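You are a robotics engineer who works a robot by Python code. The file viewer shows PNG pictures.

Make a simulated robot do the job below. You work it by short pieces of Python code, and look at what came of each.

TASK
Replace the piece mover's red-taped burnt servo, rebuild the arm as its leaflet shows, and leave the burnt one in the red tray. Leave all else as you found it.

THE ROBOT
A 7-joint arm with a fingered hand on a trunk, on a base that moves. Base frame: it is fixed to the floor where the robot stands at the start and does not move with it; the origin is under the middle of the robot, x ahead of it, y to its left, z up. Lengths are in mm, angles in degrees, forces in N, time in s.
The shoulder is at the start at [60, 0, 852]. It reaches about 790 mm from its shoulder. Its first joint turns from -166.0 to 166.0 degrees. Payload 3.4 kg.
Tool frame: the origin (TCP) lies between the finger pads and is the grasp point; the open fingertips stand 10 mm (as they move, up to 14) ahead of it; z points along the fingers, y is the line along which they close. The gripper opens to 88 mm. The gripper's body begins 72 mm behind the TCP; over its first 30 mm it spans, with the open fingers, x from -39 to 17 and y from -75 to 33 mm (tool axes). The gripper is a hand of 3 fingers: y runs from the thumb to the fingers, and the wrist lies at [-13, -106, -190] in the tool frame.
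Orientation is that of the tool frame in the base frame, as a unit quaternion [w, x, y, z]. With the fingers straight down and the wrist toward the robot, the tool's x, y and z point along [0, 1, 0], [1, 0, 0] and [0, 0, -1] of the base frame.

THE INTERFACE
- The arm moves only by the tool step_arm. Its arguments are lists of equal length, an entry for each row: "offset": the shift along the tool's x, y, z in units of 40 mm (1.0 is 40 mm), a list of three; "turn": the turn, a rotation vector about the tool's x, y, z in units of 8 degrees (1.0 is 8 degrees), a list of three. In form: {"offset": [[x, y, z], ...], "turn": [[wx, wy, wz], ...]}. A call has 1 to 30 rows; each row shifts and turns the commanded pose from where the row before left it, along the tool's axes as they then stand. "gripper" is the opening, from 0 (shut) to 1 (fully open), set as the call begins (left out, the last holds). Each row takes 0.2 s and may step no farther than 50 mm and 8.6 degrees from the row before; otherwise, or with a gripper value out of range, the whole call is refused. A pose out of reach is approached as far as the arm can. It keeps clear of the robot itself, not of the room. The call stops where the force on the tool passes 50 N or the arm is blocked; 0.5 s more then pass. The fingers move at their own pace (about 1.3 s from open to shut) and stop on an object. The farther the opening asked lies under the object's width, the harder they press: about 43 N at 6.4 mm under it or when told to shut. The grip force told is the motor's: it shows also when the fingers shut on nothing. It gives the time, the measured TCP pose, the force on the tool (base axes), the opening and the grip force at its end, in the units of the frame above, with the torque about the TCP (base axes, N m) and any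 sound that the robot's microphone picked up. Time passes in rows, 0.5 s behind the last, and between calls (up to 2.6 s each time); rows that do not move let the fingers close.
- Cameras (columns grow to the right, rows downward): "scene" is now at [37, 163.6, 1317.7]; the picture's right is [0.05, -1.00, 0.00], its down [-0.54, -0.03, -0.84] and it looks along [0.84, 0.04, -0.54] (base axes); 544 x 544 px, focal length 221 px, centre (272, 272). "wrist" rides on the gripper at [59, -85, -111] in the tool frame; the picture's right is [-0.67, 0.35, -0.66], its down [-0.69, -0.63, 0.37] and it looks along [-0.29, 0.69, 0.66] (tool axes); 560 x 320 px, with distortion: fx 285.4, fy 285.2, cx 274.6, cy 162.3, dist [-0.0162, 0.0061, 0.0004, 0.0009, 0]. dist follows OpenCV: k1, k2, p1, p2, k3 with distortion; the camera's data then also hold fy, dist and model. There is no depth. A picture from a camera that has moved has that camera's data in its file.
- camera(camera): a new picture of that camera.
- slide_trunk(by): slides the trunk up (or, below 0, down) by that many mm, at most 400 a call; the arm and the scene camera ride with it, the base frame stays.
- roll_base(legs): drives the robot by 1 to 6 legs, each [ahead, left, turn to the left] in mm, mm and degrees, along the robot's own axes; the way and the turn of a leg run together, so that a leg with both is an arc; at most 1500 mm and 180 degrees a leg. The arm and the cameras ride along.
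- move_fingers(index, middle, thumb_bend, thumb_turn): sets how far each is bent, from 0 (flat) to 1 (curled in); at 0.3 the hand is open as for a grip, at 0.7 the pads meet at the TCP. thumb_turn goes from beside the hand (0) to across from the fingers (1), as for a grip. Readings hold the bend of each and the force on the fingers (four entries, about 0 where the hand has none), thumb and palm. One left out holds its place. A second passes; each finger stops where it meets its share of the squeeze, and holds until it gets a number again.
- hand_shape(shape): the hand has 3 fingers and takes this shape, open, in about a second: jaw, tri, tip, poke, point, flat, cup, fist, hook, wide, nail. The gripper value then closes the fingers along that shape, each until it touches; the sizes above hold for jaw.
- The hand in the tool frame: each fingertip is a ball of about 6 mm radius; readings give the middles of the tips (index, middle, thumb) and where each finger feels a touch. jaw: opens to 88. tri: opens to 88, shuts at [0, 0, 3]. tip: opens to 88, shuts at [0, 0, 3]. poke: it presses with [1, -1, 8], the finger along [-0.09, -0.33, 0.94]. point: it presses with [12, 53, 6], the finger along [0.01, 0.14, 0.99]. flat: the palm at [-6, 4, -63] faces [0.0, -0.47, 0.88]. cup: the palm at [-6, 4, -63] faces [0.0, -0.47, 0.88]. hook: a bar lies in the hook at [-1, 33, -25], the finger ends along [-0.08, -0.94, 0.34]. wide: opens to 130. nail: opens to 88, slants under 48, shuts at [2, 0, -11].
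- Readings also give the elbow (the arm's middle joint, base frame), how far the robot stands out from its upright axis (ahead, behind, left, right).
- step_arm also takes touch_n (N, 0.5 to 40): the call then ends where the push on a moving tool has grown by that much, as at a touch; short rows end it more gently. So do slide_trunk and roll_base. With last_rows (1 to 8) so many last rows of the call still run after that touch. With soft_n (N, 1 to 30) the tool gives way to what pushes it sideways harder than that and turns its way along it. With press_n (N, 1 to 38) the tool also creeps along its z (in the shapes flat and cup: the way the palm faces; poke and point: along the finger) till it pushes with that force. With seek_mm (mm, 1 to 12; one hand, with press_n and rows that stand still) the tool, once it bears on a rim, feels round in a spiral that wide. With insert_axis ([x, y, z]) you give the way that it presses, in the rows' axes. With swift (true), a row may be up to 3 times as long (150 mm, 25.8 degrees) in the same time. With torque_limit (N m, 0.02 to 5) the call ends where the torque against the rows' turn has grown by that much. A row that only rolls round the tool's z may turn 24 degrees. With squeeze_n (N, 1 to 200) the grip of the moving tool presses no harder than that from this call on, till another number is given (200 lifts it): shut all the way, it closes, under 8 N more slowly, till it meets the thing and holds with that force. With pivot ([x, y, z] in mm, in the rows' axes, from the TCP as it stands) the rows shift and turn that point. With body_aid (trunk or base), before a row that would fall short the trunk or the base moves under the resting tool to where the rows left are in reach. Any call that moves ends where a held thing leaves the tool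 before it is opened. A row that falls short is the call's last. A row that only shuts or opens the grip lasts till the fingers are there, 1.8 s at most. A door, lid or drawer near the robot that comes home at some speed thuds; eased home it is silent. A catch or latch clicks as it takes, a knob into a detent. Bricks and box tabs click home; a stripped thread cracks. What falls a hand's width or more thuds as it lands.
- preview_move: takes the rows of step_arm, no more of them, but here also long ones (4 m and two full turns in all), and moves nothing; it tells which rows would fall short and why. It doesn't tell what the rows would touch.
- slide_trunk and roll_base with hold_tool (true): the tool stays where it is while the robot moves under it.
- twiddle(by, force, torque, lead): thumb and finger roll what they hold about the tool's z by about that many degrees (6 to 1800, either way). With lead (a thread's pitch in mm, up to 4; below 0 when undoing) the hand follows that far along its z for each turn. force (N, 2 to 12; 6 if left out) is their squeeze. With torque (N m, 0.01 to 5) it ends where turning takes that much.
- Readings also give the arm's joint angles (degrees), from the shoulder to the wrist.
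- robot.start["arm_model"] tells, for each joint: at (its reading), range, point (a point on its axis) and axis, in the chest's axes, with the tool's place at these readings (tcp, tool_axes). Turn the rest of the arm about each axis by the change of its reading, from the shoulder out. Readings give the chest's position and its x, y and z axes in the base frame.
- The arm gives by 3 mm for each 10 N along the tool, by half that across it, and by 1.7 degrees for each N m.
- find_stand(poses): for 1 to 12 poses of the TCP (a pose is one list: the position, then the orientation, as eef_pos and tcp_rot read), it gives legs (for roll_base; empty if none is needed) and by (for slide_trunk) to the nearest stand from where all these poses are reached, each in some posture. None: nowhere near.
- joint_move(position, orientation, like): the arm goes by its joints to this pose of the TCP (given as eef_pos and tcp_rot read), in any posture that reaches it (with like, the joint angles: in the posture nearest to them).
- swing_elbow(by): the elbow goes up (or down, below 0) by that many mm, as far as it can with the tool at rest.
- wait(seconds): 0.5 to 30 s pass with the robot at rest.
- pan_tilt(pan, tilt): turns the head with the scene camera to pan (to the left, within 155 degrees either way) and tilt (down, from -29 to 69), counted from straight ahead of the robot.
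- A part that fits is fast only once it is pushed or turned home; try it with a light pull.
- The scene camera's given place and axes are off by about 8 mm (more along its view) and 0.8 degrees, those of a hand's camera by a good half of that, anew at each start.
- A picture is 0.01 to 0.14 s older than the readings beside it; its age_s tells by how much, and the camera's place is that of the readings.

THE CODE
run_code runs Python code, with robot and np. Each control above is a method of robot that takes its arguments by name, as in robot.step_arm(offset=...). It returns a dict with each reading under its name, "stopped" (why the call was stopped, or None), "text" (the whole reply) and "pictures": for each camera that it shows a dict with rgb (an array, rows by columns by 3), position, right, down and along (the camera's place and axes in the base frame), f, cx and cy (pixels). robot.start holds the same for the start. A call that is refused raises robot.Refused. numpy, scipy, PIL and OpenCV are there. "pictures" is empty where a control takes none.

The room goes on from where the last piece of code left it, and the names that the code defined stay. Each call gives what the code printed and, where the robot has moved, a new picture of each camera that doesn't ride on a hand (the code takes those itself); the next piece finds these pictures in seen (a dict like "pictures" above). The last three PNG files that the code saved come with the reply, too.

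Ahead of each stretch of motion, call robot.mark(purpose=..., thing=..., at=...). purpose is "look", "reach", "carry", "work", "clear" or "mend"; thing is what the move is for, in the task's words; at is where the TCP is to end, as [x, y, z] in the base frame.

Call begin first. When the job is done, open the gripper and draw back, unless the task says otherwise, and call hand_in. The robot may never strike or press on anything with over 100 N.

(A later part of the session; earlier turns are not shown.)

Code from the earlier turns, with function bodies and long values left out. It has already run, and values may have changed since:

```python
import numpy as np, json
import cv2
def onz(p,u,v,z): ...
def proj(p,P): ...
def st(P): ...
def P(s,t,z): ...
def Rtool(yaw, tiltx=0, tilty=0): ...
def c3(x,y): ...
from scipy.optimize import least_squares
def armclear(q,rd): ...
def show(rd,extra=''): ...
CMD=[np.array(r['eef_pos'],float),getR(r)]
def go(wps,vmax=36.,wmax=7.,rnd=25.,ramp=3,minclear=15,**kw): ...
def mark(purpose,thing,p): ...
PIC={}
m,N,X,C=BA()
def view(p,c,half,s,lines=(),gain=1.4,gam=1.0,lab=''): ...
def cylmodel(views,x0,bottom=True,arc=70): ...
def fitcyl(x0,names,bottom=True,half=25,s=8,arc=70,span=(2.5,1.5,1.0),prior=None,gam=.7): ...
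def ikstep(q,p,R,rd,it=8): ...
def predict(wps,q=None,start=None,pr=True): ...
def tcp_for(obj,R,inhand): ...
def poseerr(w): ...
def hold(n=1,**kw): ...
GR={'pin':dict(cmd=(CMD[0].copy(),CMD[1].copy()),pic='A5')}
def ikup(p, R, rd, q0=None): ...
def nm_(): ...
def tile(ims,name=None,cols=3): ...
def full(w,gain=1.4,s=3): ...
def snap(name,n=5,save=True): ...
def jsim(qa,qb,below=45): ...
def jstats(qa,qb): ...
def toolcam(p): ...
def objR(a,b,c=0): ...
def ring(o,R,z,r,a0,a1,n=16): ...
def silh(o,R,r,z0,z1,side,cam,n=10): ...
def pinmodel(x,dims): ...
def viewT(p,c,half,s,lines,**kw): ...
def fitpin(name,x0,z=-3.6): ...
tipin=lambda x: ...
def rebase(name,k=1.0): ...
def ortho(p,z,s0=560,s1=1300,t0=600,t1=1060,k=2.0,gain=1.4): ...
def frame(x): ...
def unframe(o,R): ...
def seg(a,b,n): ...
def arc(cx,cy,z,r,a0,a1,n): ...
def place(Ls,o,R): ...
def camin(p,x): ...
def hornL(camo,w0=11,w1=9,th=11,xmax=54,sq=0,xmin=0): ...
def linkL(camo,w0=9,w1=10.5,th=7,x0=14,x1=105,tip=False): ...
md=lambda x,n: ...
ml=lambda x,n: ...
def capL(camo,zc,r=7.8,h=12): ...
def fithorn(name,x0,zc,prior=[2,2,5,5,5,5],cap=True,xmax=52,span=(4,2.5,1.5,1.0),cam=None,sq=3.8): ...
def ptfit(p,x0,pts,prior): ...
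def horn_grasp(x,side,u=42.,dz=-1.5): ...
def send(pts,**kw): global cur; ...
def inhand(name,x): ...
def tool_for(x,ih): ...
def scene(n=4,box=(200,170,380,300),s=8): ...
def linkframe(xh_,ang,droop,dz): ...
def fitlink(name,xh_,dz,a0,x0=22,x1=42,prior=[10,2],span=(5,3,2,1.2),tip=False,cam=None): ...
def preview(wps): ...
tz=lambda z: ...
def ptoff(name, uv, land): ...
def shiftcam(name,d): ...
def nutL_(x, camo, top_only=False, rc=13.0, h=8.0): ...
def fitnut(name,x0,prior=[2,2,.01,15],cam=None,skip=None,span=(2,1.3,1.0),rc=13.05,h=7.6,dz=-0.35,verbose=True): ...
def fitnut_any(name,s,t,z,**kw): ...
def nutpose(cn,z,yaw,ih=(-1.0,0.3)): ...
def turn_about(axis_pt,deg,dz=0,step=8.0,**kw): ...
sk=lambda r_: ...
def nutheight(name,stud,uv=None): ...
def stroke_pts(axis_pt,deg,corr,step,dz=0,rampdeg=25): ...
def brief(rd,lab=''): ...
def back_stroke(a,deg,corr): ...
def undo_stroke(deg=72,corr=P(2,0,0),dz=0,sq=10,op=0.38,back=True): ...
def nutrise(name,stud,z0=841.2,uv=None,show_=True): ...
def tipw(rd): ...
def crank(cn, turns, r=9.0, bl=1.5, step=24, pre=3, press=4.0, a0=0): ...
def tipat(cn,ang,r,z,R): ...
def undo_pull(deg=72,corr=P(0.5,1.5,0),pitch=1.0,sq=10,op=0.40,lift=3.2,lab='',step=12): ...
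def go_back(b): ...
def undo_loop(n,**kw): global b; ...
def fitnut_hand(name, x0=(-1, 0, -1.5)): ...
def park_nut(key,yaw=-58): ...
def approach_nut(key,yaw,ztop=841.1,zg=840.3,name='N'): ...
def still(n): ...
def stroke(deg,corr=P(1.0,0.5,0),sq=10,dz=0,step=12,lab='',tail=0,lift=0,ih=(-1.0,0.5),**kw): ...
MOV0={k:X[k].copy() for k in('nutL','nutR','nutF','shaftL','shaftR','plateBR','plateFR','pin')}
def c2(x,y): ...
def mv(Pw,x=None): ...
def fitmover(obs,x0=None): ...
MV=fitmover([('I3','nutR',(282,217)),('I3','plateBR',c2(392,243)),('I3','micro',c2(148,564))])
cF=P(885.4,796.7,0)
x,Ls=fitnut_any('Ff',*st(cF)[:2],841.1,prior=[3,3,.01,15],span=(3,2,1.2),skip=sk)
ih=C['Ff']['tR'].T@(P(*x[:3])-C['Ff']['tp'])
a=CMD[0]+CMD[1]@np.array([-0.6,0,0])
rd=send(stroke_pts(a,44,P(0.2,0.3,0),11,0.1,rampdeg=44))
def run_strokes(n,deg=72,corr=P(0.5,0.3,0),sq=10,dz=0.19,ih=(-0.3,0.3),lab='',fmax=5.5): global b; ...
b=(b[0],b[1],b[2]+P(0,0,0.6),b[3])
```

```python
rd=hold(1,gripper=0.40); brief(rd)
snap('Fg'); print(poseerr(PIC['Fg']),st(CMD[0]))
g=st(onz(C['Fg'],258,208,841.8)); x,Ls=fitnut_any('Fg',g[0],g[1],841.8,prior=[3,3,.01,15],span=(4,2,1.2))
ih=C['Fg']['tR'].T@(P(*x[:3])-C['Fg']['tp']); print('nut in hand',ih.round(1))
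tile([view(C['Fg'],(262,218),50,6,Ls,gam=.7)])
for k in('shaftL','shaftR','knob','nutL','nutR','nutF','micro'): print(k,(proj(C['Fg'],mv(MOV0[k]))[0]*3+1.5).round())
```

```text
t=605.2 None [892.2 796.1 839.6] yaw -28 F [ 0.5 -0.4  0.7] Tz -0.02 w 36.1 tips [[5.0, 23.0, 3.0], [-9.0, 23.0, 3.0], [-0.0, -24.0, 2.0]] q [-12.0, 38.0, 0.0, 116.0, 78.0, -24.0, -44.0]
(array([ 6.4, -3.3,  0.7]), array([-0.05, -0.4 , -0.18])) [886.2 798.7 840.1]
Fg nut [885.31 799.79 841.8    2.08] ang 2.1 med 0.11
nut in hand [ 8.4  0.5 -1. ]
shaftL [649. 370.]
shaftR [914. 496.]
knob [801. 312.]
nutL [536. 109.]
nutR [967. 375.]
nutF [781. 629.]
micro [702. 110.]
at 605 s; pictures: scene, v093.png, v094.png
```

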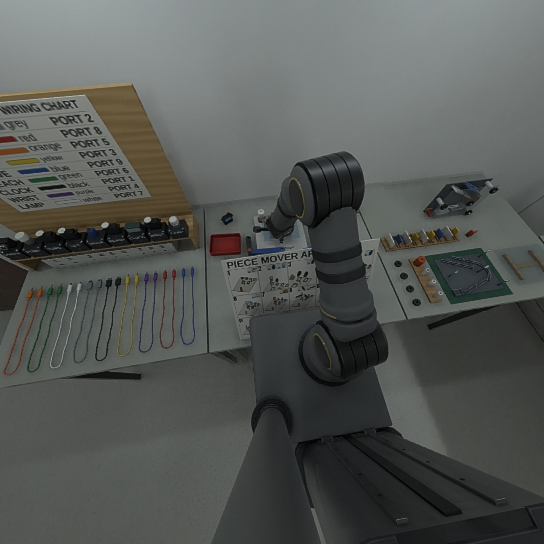

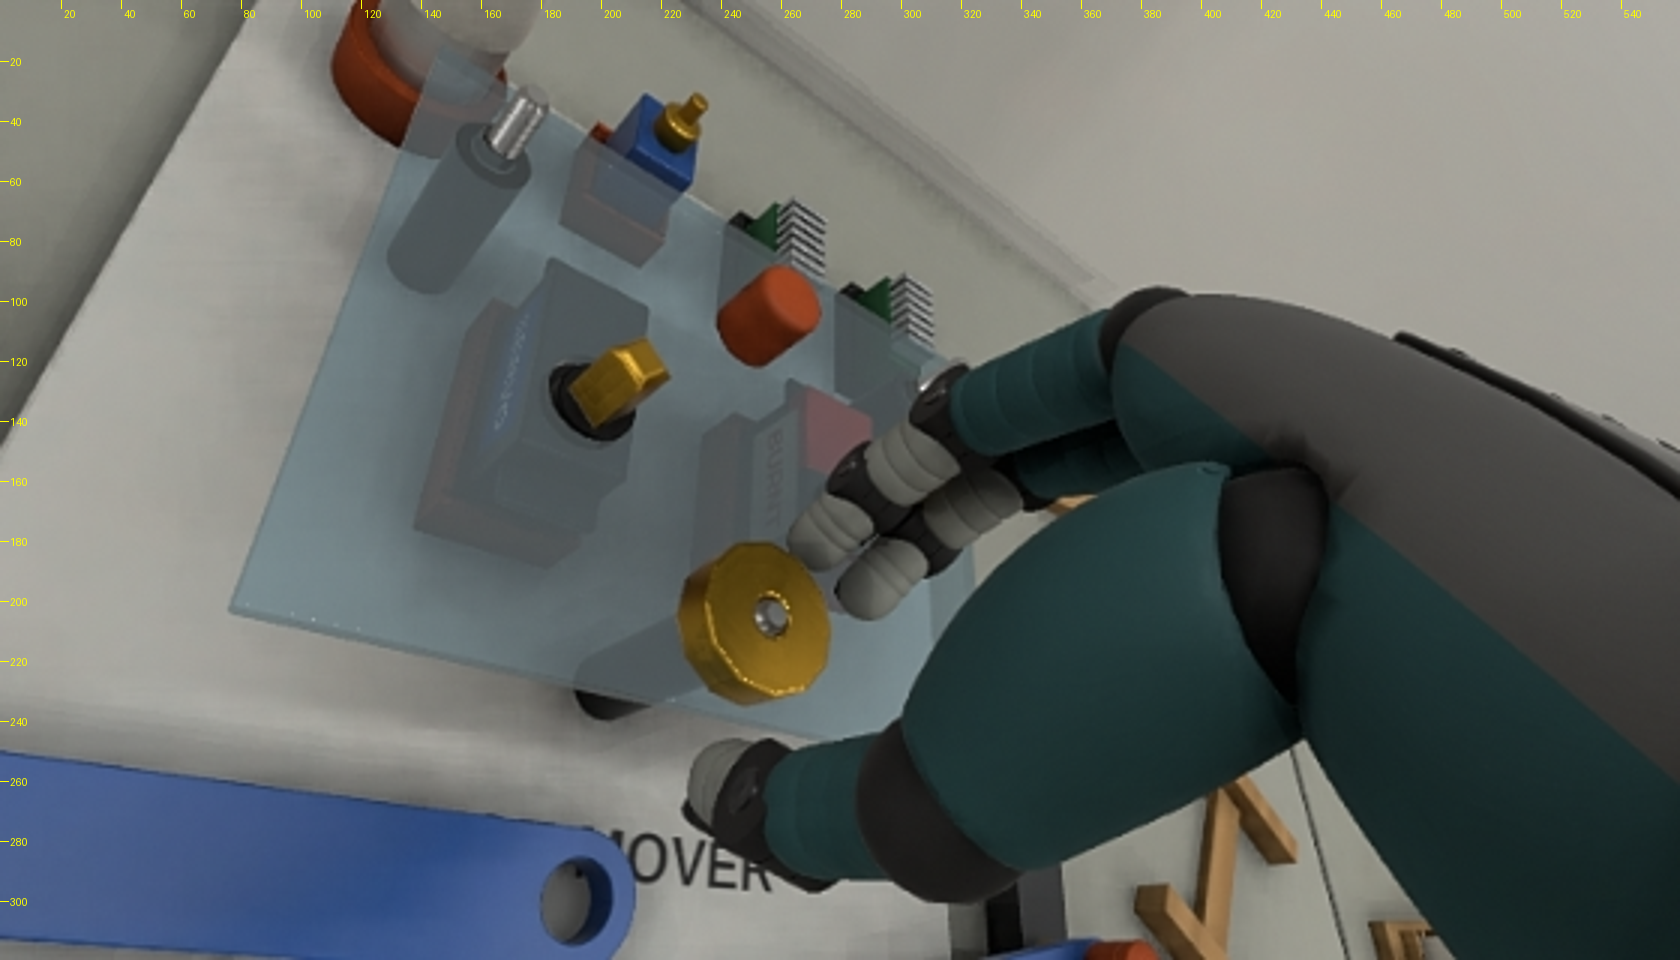

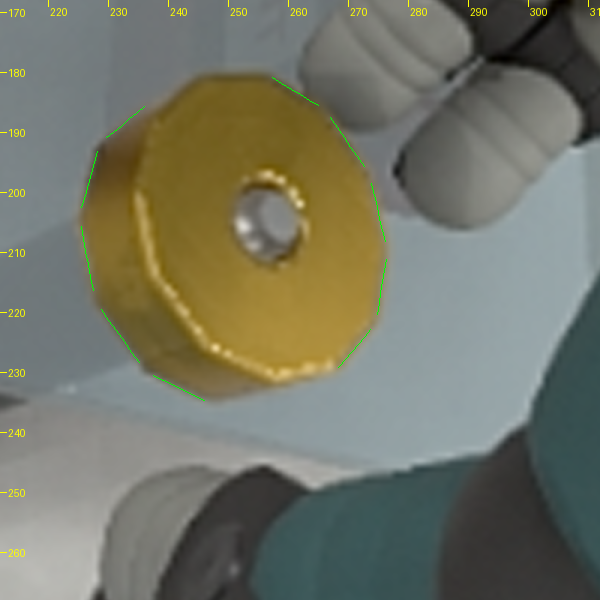

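```python
import io,contextlib
def nut_in_hand(name,ztool=-1.5,skip=None):
    # brass blob near the TCP -> nut centre in tool axes (z assumed)
    c=C[name]; a=c['rgb'].astype(float); 
    best=None
    u0,v0=proj(c,c['tp']+c['tR']@np.array([0,0,ztool]))[0]
    msk=((a[...,0]-a[...,2])>0.55*a[...,0])&(a[...,1]>0.6*a[...,0])&(a[...,0]>25)
    yy,xx=np.mgrid[:a.shape[0],:a.shape[1]]; msk&=np.hypot(xx-u0,yy-v0)<48
    n,lab,stt,cen=cv2.connectedComponentsWithStats(cv2.morphologyEx(msk.astype(np.uint8),cv2.MORPH_CLOSE,np.ones((5,5),np.uint8)))
    k=1+stt[1:,4].argmax(); pts=np.argwhere(lab==k)[:,::-1].astype(np.int32); M=cv2.moments(cv2.convexHull(pts)); u,v=M['m10']/M['m00'],M['m01']/M['m00']
    zt=c['tp'][2]-ztool; g=st(onz(c,u,v,zt-4))
    with contextlib.redirect_stdout(io.StringIO()): x,Ls=fitnut_any(name,g[0],g[1],zt,prior=[3,3,.01,15],span=(3,2,1.2),skip=skip)
    return c['tR'].T@(P(*x[:3])-c['tp']),x,Ls
print(nut_in_hand('Fg')[:2],nut_in_hand('Fe')[:2])
b=(b[0],b[1],b[2],0.44)
rd=go_back(b); brief(rd); snap('Fh',n=3,save=False); ih,x,Ls=nut_in_hand('Fh'); print(ih,x,poseerr(PIC['Fh']))
tile([view(C['Fh'],(262,218),50,6,Ls,gam=.7)])
```

```text
(array([ 8.70193753,  0.09675135, -1.52362396]), array([884.88849312, 799.58711573, 842.35585996,   2.63507384])) (array([-0.10822225, -0.72875749, -1.50214908]), array([884.82642886, 796.76638928, 841.52025028,  11.18499739]))
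 t=607.4 None [886.  796.7 839.8] yaw -112 F [-0.1  0.   0.5] Tz -0.01 w 39.6 tips [[5.0, 25.0, 2.0], [-10.0, 26.0, 4.0], [-0.0, -27.0, 2.0]] q [-11.0, 60.0, 9.0, 74.0, 143.0, -77.0, -32.0]
[ 3.4858167  -2.5282389  -1.48926717] [884.78113792 800.77888332 841.66903341   3.77552531] (array([-0.2, -1.8,  0. ]), array([ 0.13, -0.12, -0.33]))
at 607 s; pictures: scene, v095.png
```

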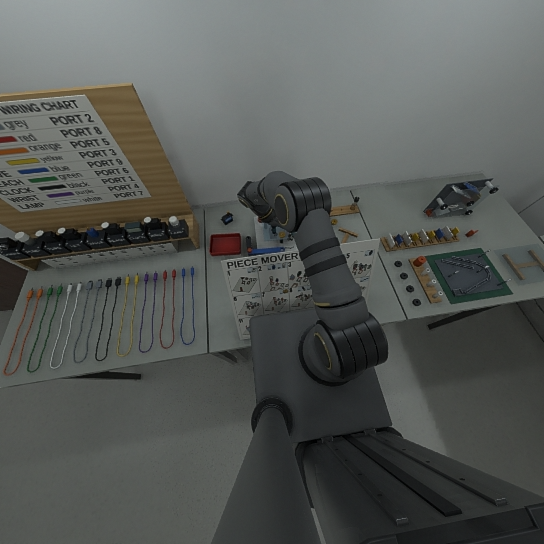

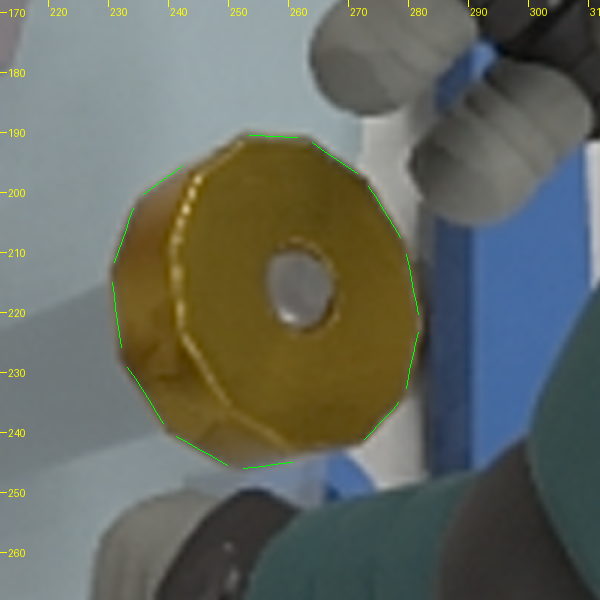

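```python
def cl_strokes(n,deg,ztop,corr=P(0.4,0.8,0),sq=8,pitch=1.0,tgt=(-0.8,0.0),first_back=True,pull=0,fmax=6.0,lab='',zt=-1.5,op=0.42,**kw):
    # closed-loop strokes; ztop = expected height of the nut's top now; returns the new one
    global b
    ks=[]
    for i in range(n):
        if i or first_back: rd=go_back((b[0],b[1],b[2],op))
        snap('S',n=2,save=False); c=C['S']; ZH.append(c['tp'][2]-CMD[0][2]); zh=CMD[0][2]+np.mean(ZH[-3:])
        ih,x,Ls=nut_in_hand('S',ztool=float(zh-ztop))
        d=np.array([ih[0]-tgt[0],ih[1]-tgt[1],0]); 
        if np.linalg.norm(d)>7: print('far off',ih); b=None; return ztop
        d*=0.8 if np.linalg.norm(d)>0.8 else 0; dzc=float(np.clip((ztop+zt-zh)*0.6,-1.2,1.2))
        p=CMD[0]+CMD[1]@d+[0,0,dzc]
        rd=send([(p,CMD[1].copy())],gripper=0.0,squeeze_n=sq)
        if rd['gripper_width']>23.5: rd=hold(1)
        a=CMD[0]+CMD[1]@(np.array([ih[0],ih[1],0])-d); dz=pitch*deg/360
        for stp in(12,9,8.4):
            pts=stroke_pts(a,deg,corr,stp,dz,rampdeg=40)
            if pull: pts+=[(pts[-1][0]+[0,0,pull],pts[-1][1])]*3
            try: rd=send(pts,**kw); break
            except robot.Refused: continue
        ztop+=dz*0.95; mf=st(rd.get('mean force',rd['contact_force'])); cl=armclear(rd['joint angles'],rd)
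        b=(a+corr+[0,0,dz+pull],-deg,-corr+[0,0,-pull],op)
        print(lab,i,'t=%.0f'%rd['clock'],rd['stopped'] or '','nut',x[:2].round(1),'ang %.0f'%(x[3]%30),'ih',ih.round(1),'| end',st(rd['eef_pos']),'F',mf,'Tz',rd['torque'][2],'w',rd['gripper_width'],'th',rd['fingertips'][2][0],'J3,6',rd['joint angles'][2],rd['joint angles'][5],'cl',min(cl.values()),'ztop %.1f'%ztop,rd.get('sound',''))
        snap('H%d'%i,n=1,save=False); ks.append('H%d'%i)
        if rd['stopped'] or np.hypot(*mf[:2])>fmax or abs(rd['fingertips'][2][0])>6 or rd['gripper_width']>23.5 or min(cl.values())<28: print('halt'); break
        if pull and mf[2]>-1.5: print('free?'); break
    tile([viewT(PIC[k],(262,218),35,5.5,[],gam=.7) for k in ks[-8:]],cols=4)
    return ztop
ZH=[0.0]
mark('work','the front brass nut (unscrew)',P(885,800.5,842))
zt_=cl_strokes(3,84,842.2,first_back=False,lab='F')
```

```text
F 0 t=611  nut [884.5 801.1] ang 4 ih [ 3.7 -2.9 -2. ] | end [889.4 802.2 841.1] F [ 9.2 -0.5  2.2] Tz -0.09 w 12.2 th -0.9 J3,6 -0.4 -23.1 cl 46 ztop 842.4 
halt
at 611 s; pictures: scene, v096.png
```

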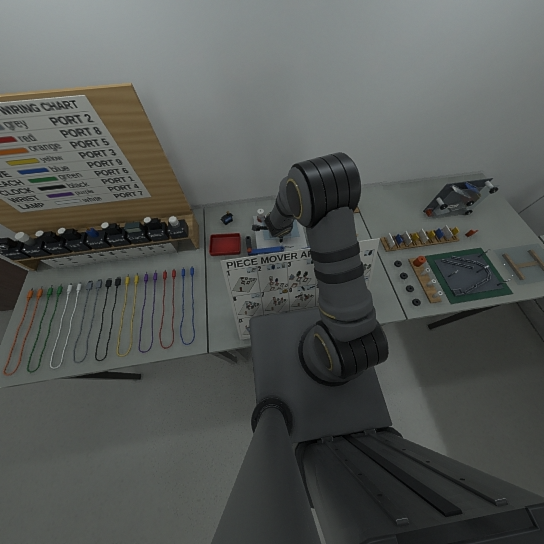

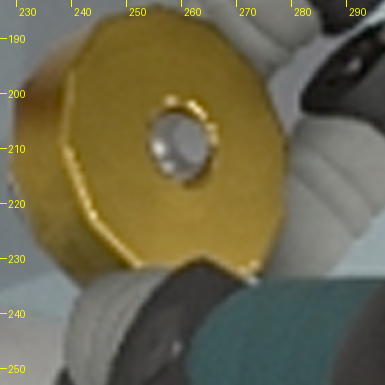

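```python
zt_=cl_strokes(1,84,842.3,corr=P(-2.6,0.3,0),lab='F',tgt=(-1.2,0))
```

```text
F 0 t=619  nut [884.7 804.6] ang 12 ih [ 4.1 -1.4 -1.6] | end [883.9 807.  840.2] F [0.8 1.6 0. ] Tz -0.02 w 17.7 th -0.7 J3,6 -1.4 -22.2 cl 52 ztop 842.5
at 619 s; pictures: scene, v097.png
```

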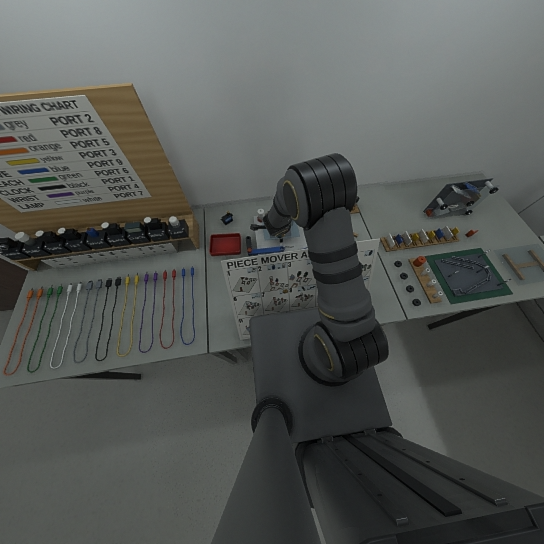

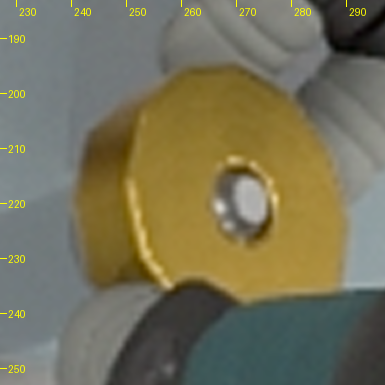

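```python
zt_=cl_strokes(5,84,zt_,corr=P(-2.2,0.3,0),lab='F',tgt=(-1.4,0),fmax=5.5)
```

```text
F 0 t=625  nut [886.  804.1] ang 2 ih [-0.5  0.2 -1.5] | end [882.2 805.5 841. ] F [1.6 2.3 1.4] Tz -0.03 w 17.8 th 0.4 J3,6 -2.8 -21.8 cl 51 ztop 842.7 
F 1 t=631  nut [885.6 804.1] ang 15 ih [-0.9 -0.9 -1.8] | end [881.2 806.4 840.8] F [ 2.2 -0.1  0.4] Tz -0.04 w 17.6 th 0.1 J3,6 -2.5 -22.1 cl 51 ztop 843.0 
F 2 t=638  nut [884.6 804. ] ang 11 ih [-1.5 -0.2 -1.6] | end [882.2 805.9 840.3] F [0.3 1.8 1.1] Tz -0.01 w 19.1 th -0.5 J3,6 -2.6 -22.2 cl 49 ztop 843.2 
F 3 t=644  nut [885.4 803.5] ang 4 ih [-1.7  0.1 -2.1] | end [882.1 805.4 841.6] F [3.7 1.4 1.3] Tz -0.03 w 18.5 th -0.6 J3,6 -1.8 -22.1 cl 49 ztop 843.4 
F 4 t=652  nut [885.4 804.6] ang 22 ih [-1.5  0.1 -1.9] | end [882.2 804.3 841.5] F [3.2 0.9 0.5] Tz -0.01 w 20.2 th 0.1 J3,6 -3.1 -21.2 cl 50 ztop 843.6
at 652 s; pictures: scene, v098.png
```

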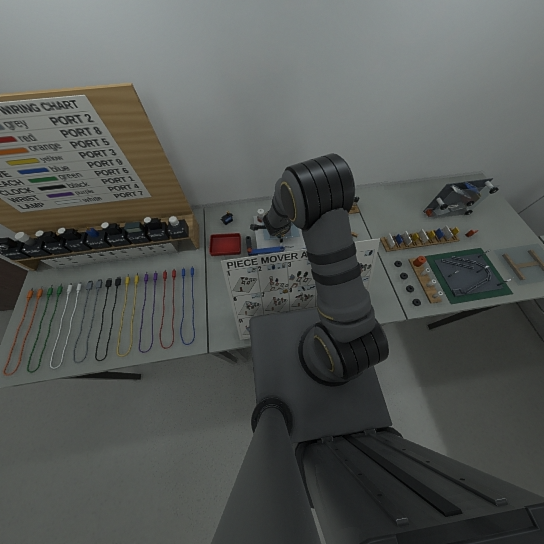

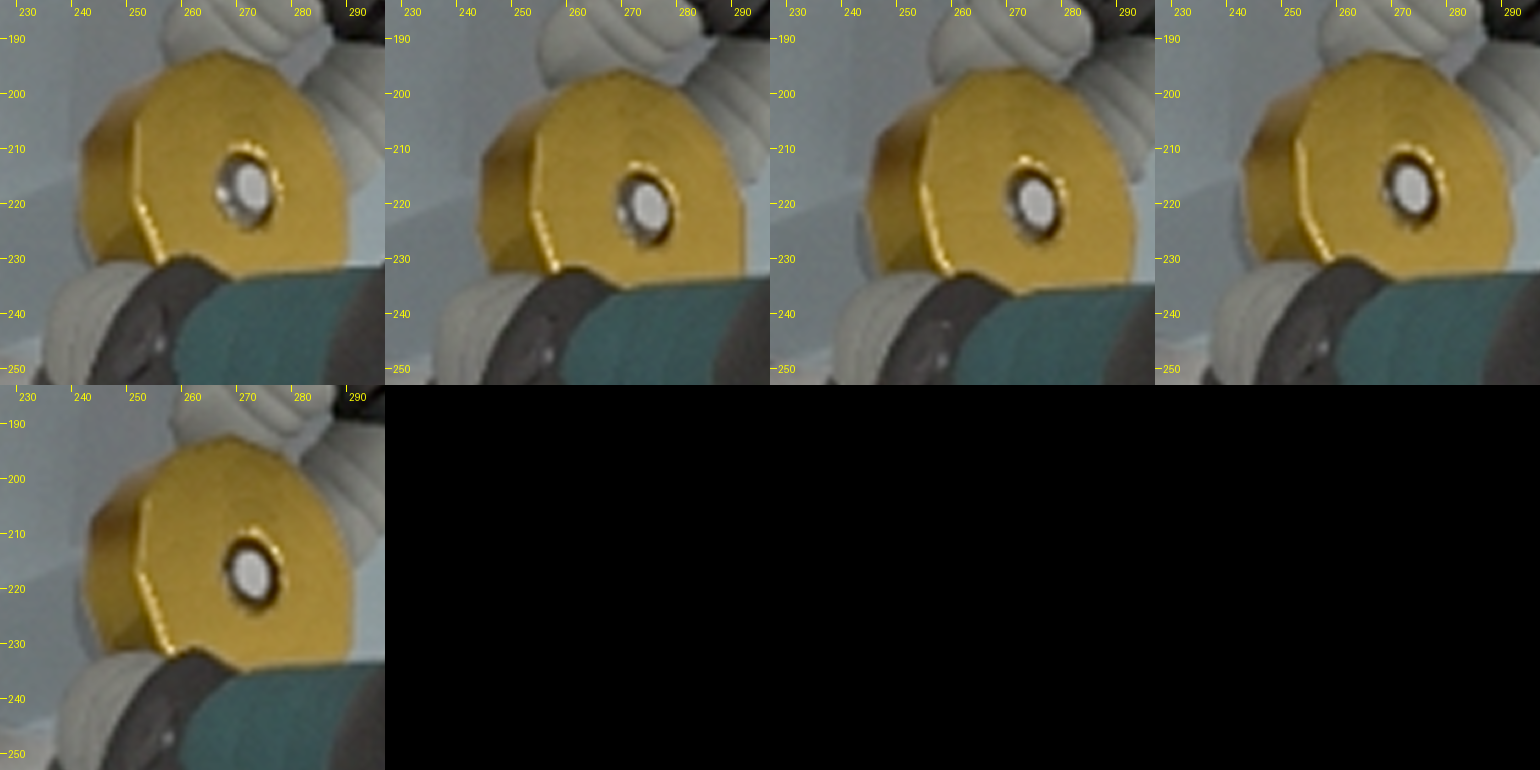

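```python
zt_=cl_strokes(5,84,zt_,corr=P(-1.7,0.4,0),lab='F',tgt=(-1.4,0),fmax=5.5)
```

```text
F 0 t=657  nut [884.2 804.9] ang 12 ih [-0.  -0.4 -2.1] | end [883.7 806.2 841.9] F [ 2.6  0.2 -0.2] Tz 0.0 w 17.7 th 0.5 J3,6 -1.8 -22.2 cl 50 ztop 843.9 
F 1 t=664  nut [885.4 804.1] ang 23 ih [-2.  -0.6 -1.7] | end [882.7 806.9 841.8] F [ 0.6  2.  -1. ] Tz -0.05 w 19.0 th -0.1 J3,6 -3.4 -21.7 cl 51 ztop 844.1 
F 2 t=671  nut [885.  804.7] ang 10 ih [-1.5  0.2 -1.9] | end [882.1 805.5 841.9] F [0.8 0.5 0. ] Tz -0.02 w 18.7 th -1.4 J3,6 -2.3 -22.0 cl 51 ztop 844.3 
F 3 t=678  nut [884.5 804.5] ang 5 ih [-0.9 -0.2 -1.4] | end [881.  805.3 842.3] F [-1.1  1.4  0.8] Tz -0.04 w 18.8 th 1.1 J3,6 -1.3 -22.4 cl 52 ztop 844.5 
F 4 t=684  nut [884.8 804.2] ang 20 ih [-1.5  0.2 -1.4] | end [882.2 805.9 841.5] F [ 3.   1.6 -0.1] Tz 0.01 w 17.8 th 0.2 J3,6 -2.9 -21.6 cl 50 ztop 844.7
at 684 s; pictures: scene, v099.png
```

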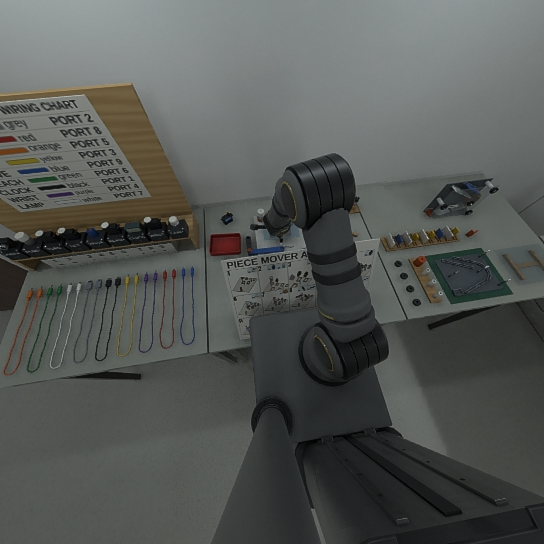

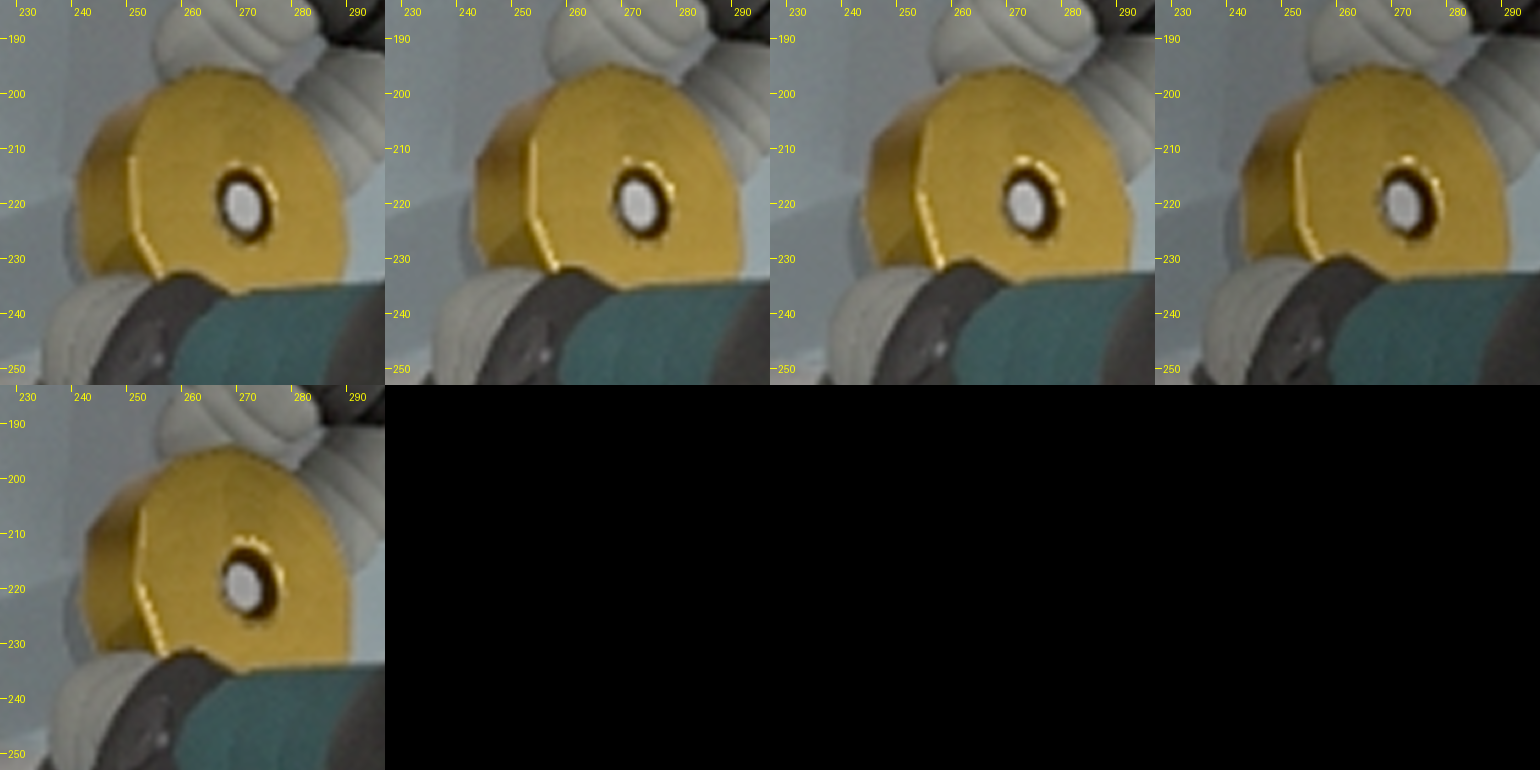

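```python
zt_=cl_strokes(5,84,zt_,corr=P(-1.7,0.4,0),lab='F',tgt=(-1.2,0),fmax=6,pull=3.0,sq=9)
```

```text
F 0 t=691  nut [885.6 803.4] ang 9 ih [-1.7  0.9 -1.4] | end [882.5 805.5 843.5] F [ 0.   0.9 -3.6] Tz 0.0 w 17.4 th 1.6 J3,6 -1.7 -22.4 cl 50 ztop 845.0 
F 1 t=698  nut [885.5 804. ] ang 28 ih [-0.6 -0.2 -2.4] | end [883.4 806.6 845.7] F [-0.2  0.3 -0.9] Tz 0.0 w 17.0 th -0.2 J3,6 -3.2 -21.4 cl 51 ztop 845.2 
free?
at 698 s; pictures: scene, v100.png
```

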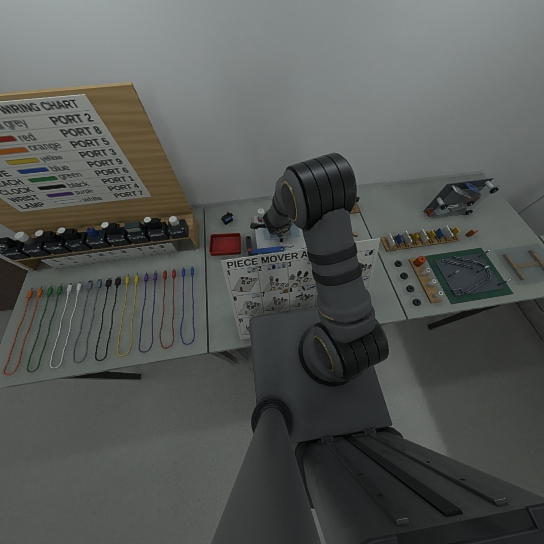

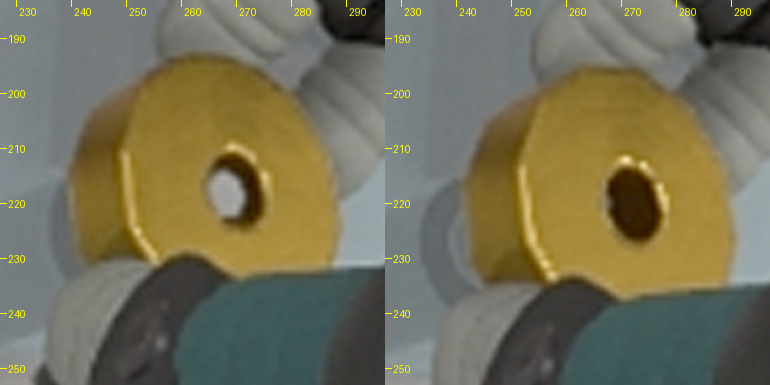

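```python
snap('Fi',save=False); print(poseerr(PIC['Fi'])); rebase('Fi',0.9)
cn=P(1028,872,0)
mark('carry','the front brass nut, to the table',cn+[0,0,790])
wps=[(CMD[0]+P(0,0,24),CMD[1]),nutpose(cn,875,-58),nutpose(cn,803,-58)]
predict(wps)
rd=go(wps,vmax=30,rnd=15); brief(rd)
snap('PFa',save=True); print(poseerr(PIC['PFa']))
rd=go([nutpose(cn,786,-58)],vmax=3,ramp=1,touch_n=3); brief(rd)
mark('clear','the front brass nut',CMD[0]+[0,0,60])
rd=hold(1,gripper=0.42)
snap('PF',save=False); ih,x,Ls=nut_in_hand('PF',ztool=float(C['PF']['tp'][2]-788.8)); print(ih,x); GR['nutF']=x
tile([view(C['PF'],(262,218),50,6,Ls,gam=.7)])
```

```text
(array([ 1. , -2.1, -2.5]), array([-0.01, -0.08,  0.01]))
pred q [ -0.  59.  -3.  84. 116. -31. -69.] elbow [ 924.7  591.5 1219.5] end {'up': 136, 'el': 114, 'fore': 93, 'hand': 160} worst {'up': 136, 'el': 114, 'fore': 54, 'hand': 55} err 0.0
 t=701.2 None [1028.3  871.5  800.9] yaw -58 F [ 0.4 -0.4 -0.7] Tz -0.01 w 16.1 tips [[6.0, 13.0, 4.0], [-10.0, 14.0, 4.0], [1.0, -18.0, 3.0]] q [0.0, 58.0, -3.0, 85.0, 116.0, -31.0, -68.0]
(array([ 1. , -1.4, -1.5]), array([ 0.13, -0.15, -0.21]))
 t=703.1 stopped in row 7: the force on the tool changed by as much as was asked; the commanded pose now lies on the row's line, as far along as the tool got [1027.7  872.1  789.5] yaw -58 F [0.4 0.8 1.4] Tz 0.02 w 16.0 tips [[6.0, 13.0, 4.0], [-8.0, 14.0, 3.0], [-1.0, -18.0, 3.0]] q [-0.0, 60.0, -4.0, 84.0, 115.0, -30.0, -67.0]
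[-4.00083797  0.72697685  1.70336294] [1031.64067923  868.59539311  788.80159108   -0.84604966]
at 705 s; pictures: scene, v101.png, v102.png
```

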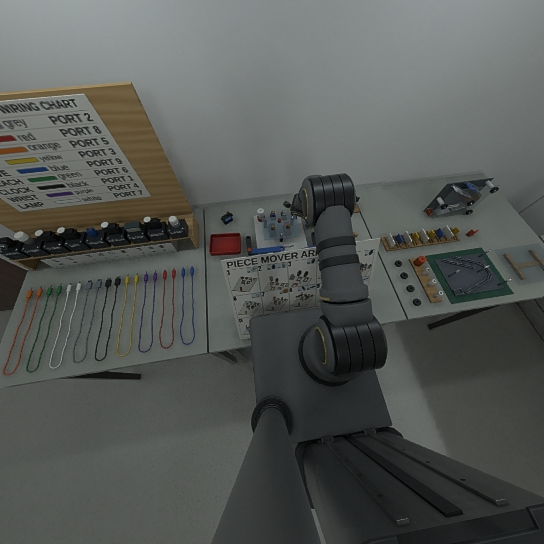

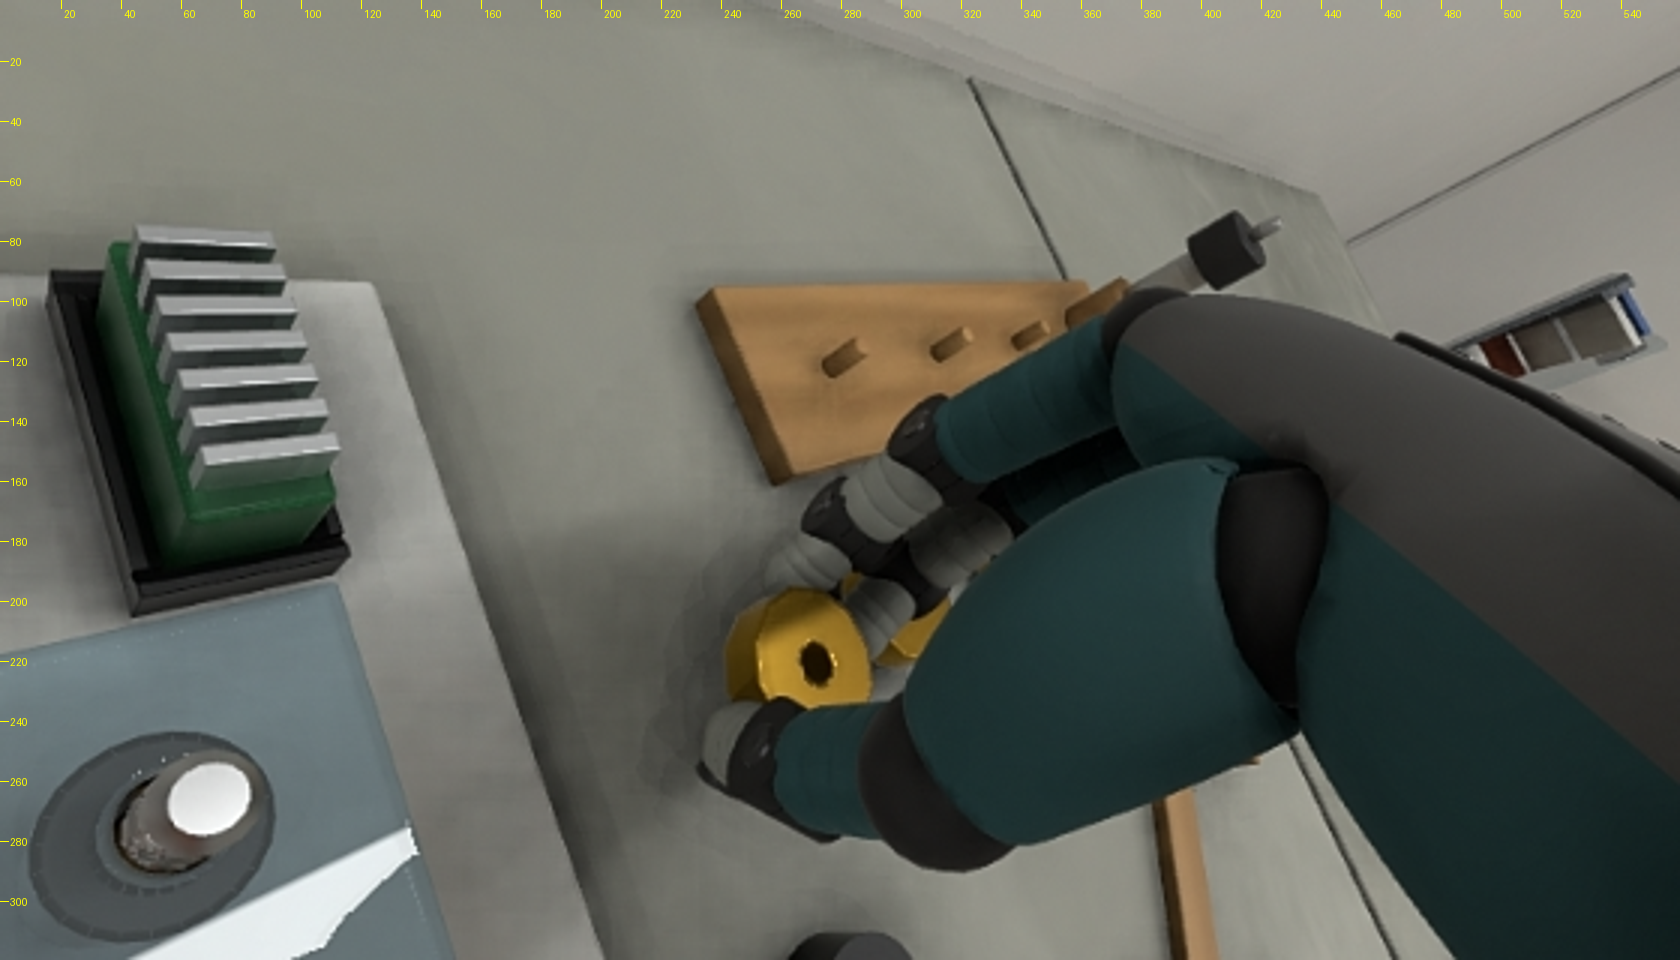

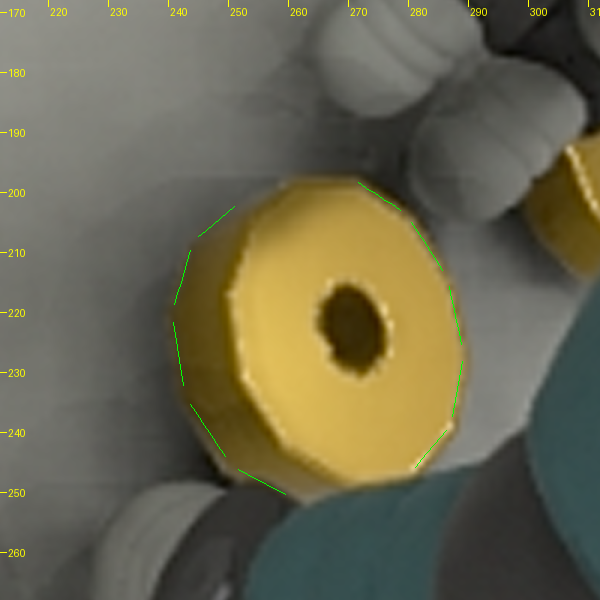

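```python
ih,x,Ls=nut_in_hand('PF',ztool=float(C['PF']['tp'][2]-791)); GR['nutF']=x; GR['nutR']=np.array([1072.1,872.6,791,18.7]); print(x,GR['nutL'])
print({k:st(v) for k,v in MOV0.items()})
snap('PF2')
print(list(PIC)[:60])
ims=[ortho(C[k],791,1040,1260,690,900,k=2.6) for k in('Fa','Fb','R10')]
tile(ims)
```

```text
[1029.65150912  868.79213886  790.9985247    -1.1098566 ] [1123.08434246  869.62290082  788.40181562   16.21980846]
{'nutL': array([828.3, 878.2, 842.7]), 'nutR': array([937.8, 877.6, 843.3]), 'nutF': array([882.7, 800.3, 843.5]), 'shaftL': array([852.9, 834.4, 846.6]), 'shaftR': array([912.4, 833.9, 846.8]), 'plateBR': array([983. , 944.7, 789.5]), 'plateFR': array([981.2, 666.4, 789.6]), 'pin': array([882. , 689. , 883.1]), 'micro': array([865.8, 922.6, 831.2]), 'plateBL': array([784.7, 945.8, 788.8]), 'plateFL': array([784. , 668.6, 789.6]), 'knob': array([883.2, 863.4, 846.4])}
['W1', 'W2', 'A1', 'A2', 'A3', 'A4', 'A5', 'A6', 'B1', 'B2', 'B3', 'B4', 'B5', 'B6', 'C1', 'C2', 'C3', 'C4', 'C5', 'C6', 'C7', 'D1', 'D2', 'D3', 'D4', 'D5', 'D6', 'E1', 'E2', 'E3', 'E4', 'E5', 'E6', 'E7', 'E8', 'F1', 'F2', 'F3', 'F4', 'F5', 'F6', 'F7', 'F8', 'F9', 'F10', 'F11', 'F12', 'F13', 'G0', 'G1', 'G2', 'G3', 'G5', 'G6', 'G7', 'G8', 'G9', 'G10', 'G11', 'H0']
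at 705 s; pictures: v103.png, v104.png
```

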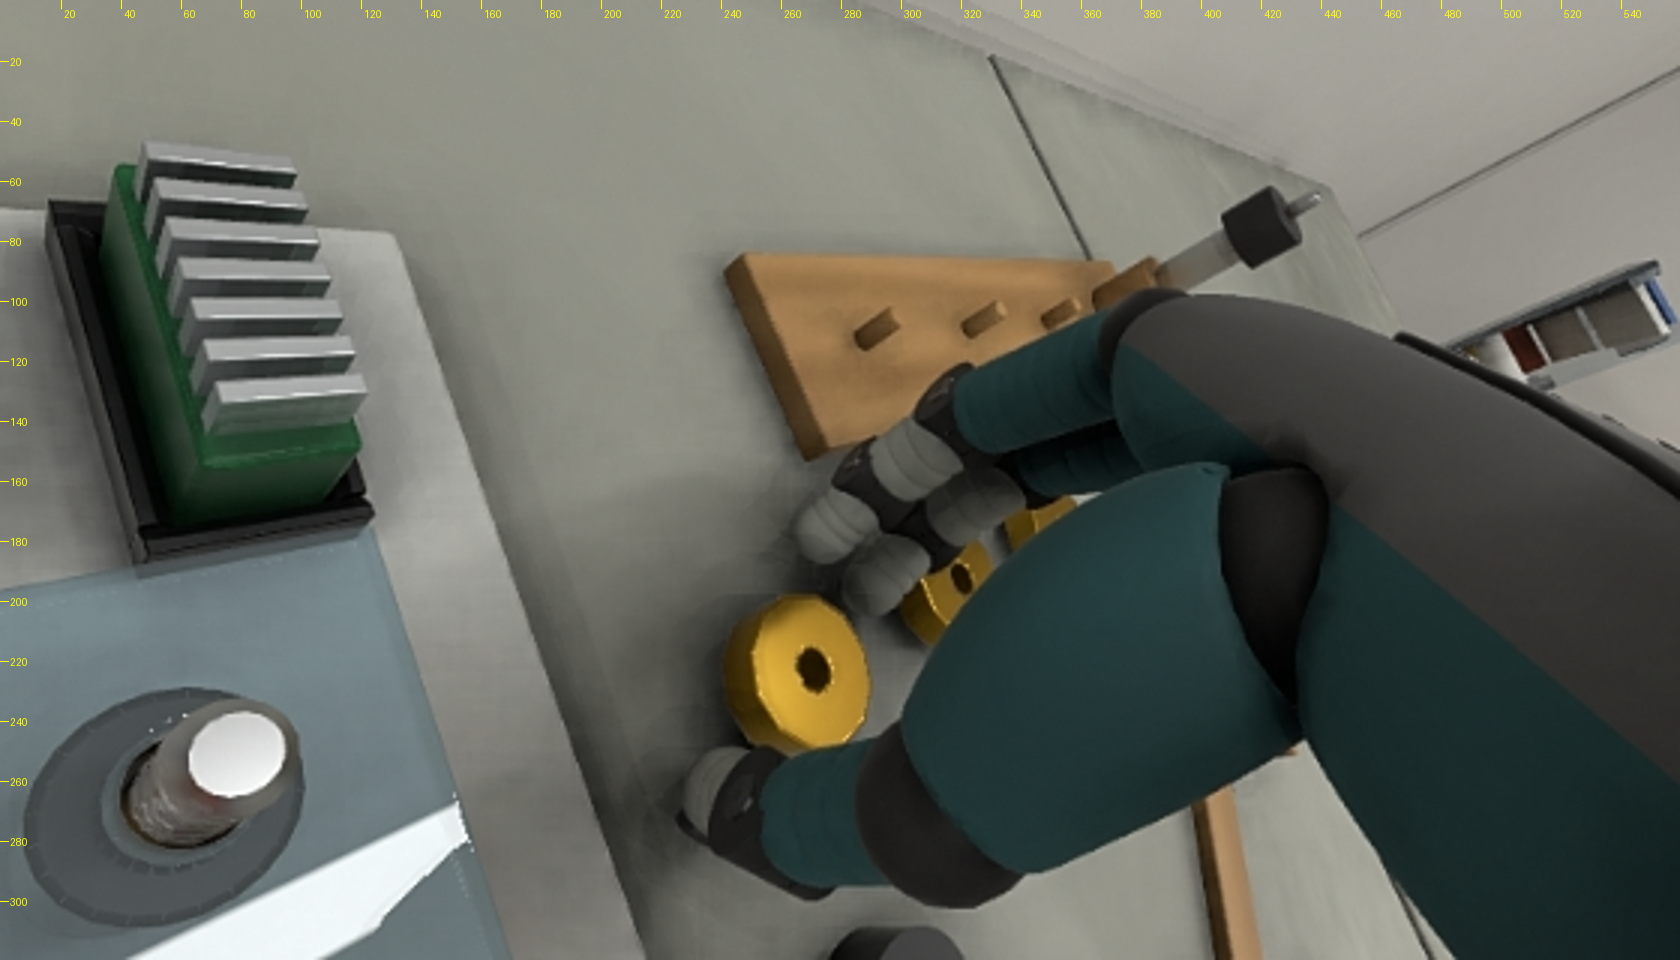

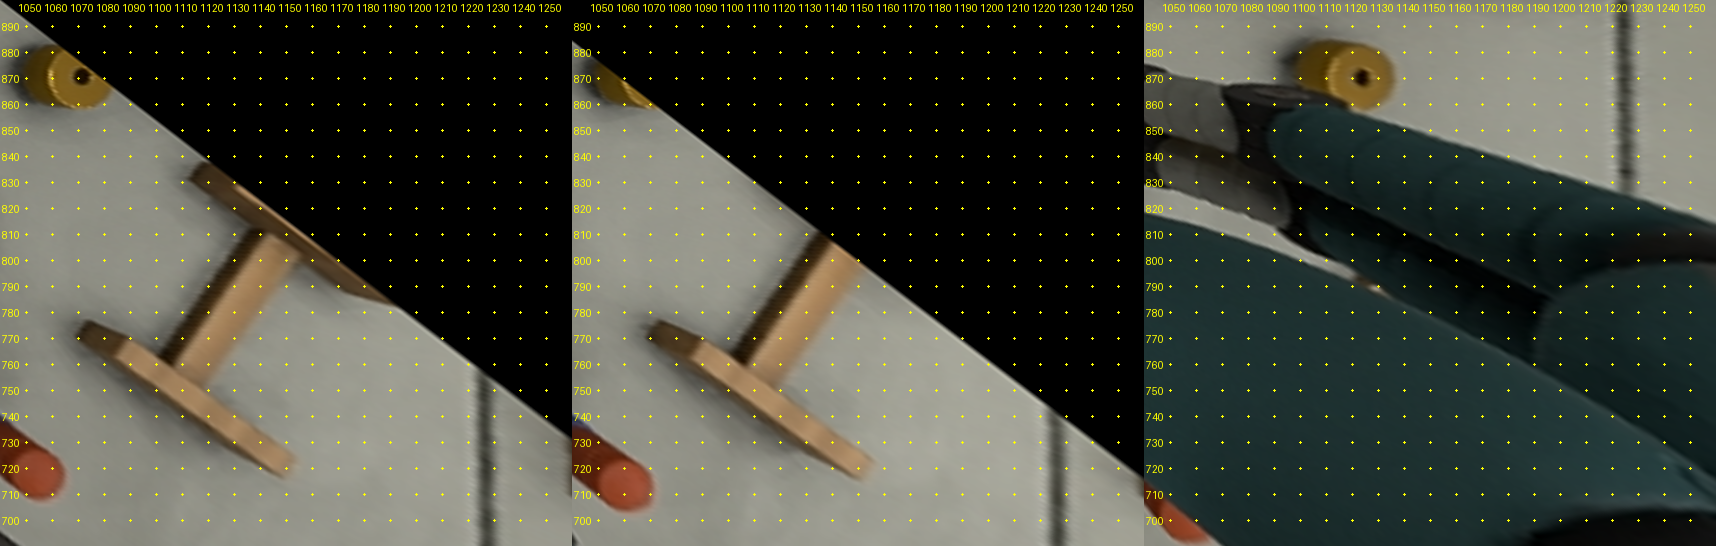

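```python
f=lambda x:np.r_[(proj(C['PF2'],mv(MOV0['nutR'],x))[0]-c3(237,754))*.3,(proj(C['PF2'],mv(MOV0['plateBR'],x))[0]-c3(394,234))*.5,(proj(C['PFa'],mv(MOV0['plateBR'],x))[0]-c3(373,284))*.5,(proj(C['PFa'],mv(MOV0['nutR'],x))[0]-c3(209,799))*.3,(st(mv(MOV0['nutF'],x))[:2]-[885,804.2])]
s=least_squares(f,MV); print(s.x,s.fun.round(1)); MV=s.x
kn=mv(MOV0['knob']); print(st(kn))
for y in(-20,-30,-45):
    q=predict([(CMD[0]+[0,0,90],CMD[1]),(kn+[0,0,40],Rtool(y)),(kn+[0,0,-4],Rtool(y))])
    predict([(kn+[0,0,40],Rtool(y)),(P(1140,801,880),Rtool(y)),(P(1140,801,805),Rtool(y))],q=q,start=(kn+[0,0,-4],Rtool(y)))
```

```text
[ 3.13870395  4.94134517 -0.93631504] [-0.2  1.6  0.2  0.2  0.4 -1.5  0.2 -1.2  0.3  1. ]
[886.8 868.3 846.4]
pred q [-10.  46.  -2.  99.  94. -16. -70.] elbow [ 887.2  561.5 1268.5] end {'up': 167, 'el': 165, 'fore': 90, 'hand': 113} worst {'up': 131, 'el': 108, 'fore': 90, 'hand': 112} err 0.0
pred q [ 53.  54.  28. 103.  41. -12. -67.] elbow [1095.4  503.  1238.9] end {'up': 179, 'el': 153, 'fore': 14, 'hand': 56} worst {'up': 169, 'el': 153, 'fore': 14, 'hand': 45} err 0.0
pred q [-10.  47.   1.  97. 103. -24. -71.] elbow [ 884.3  564.3 1263.9] end {'up': 165, 'el': 160, 'fore': 92, 'hand': 118} worst {'up': 131, 'el': 108, 'fore': 91, 'hand': 118} err 0.0
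pred q [ 44.  52.  20. 103.  46. -16. -55.] elbow [1069.6  521.8 1247.9] end {'up': 174, 'el': 154, 'fore': 24, 'hand': 61} worst {'up': 166, 'el': 154, 'fore': 24, 'hand': 51} err 0.0
pred q [-11.  50.   3.  91. 113. -36. -68.] elbow [ 877.9  570.7 1252.9] end {'up': 158, 'el': 148, 'fore': 99, 'hand': 133} worst {'up': 131, 'el': 108, 'fore': 91, 'hand': 132} err 0.0
pred q [ 19.  50.  -4. 103.  59. -13. -38.] elbow [ 997.   560.6 1254. ] end {'up': 162, 'el': 151, 'fore': 46, 'hand': 74} worst {'up': 160, 'el': 151, 'fore': 46, 'hand': 65} err 0.0
at 705 s; pictures: none, as the robot has not moved
```

```python
rebase('PF2',0.8)
yK=-20; kc=kn*[1,1,0]
mark('reach',"the clear plate's red knob",nutpose(kc,841.5,yK,(-1.3,0))[0])
wps=[(CMD[0]+P(1.5,-1.5,30),CMD[1]),(P(1015,870,885),Rtool(-50)),nutpose(kc,895,yK,(-1.3,0)),nutpose(kc,862,yK,(-1.3,0))]
predict(wps)
rd=go(wps,vmax=30,rnd=18,gripper=0.38); show(rd)
snap('Ka'); print(poseerr(PIC['Ka']))
x,ims=fitcyl(np.r_[st(kn),7.2,13.4],['Ka'],prior=[3,3,.01,.3,.3],span=(4,2.5,1.2)); tile(ims)
for k in('shaftL','shaftR','knob','nutL','nutR','nutF','micro'): print(k,(proj(C['Ka'],mv(MOV0[k]))[0]*3+1.5).round())
```

```text
pred q [ -8.  43.   1. 100. 100. -17. -78.] elbow [ 894.8  553.7 1279.7] end {'up': 174, 'el': 177, 'fore': 97, 'hand': 113} worst {'up': 132, 'el': 109, 'fore': 90, 'hand': 113} err 0.0
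 t=707.4 stop= None tcp [885.  867.5 864. ] yaw -20.2 zax [-0.002 -0.   ] F [ 0.9  0.1 -0.3] Tq [-0.01  0.01 -0.01] w 32.7 grip 0.0 ff [0.1, 0.1, 0.0, 0.0, 0.1, 0.1]
   q [-7.2, 42.7, 1.9, 100.2, 100.3, -17.9, -78.4] elbow [ 895.7  549.3 1277.5] clear {'up': 174, 'el': 178, 'fore': 98, 'hand': 113} trunk 5.0 {}
(array([ 0.1, -0.9,  2.2]), array([-0.02,  0.09, -0.2 ]))
fit [886.5  869.74 846.4    7.27  14.98] n 50 med 0.12
shaftL [543. 799.]
shaftR [850. 888.]
knob [744. 676.]
nutL [471. 479.]
nutR [941. 699.]
nutF [ 658. 1106.]
micro [682. 409.]
at 707 s; pictures: scene, v105.png, v106.png
```

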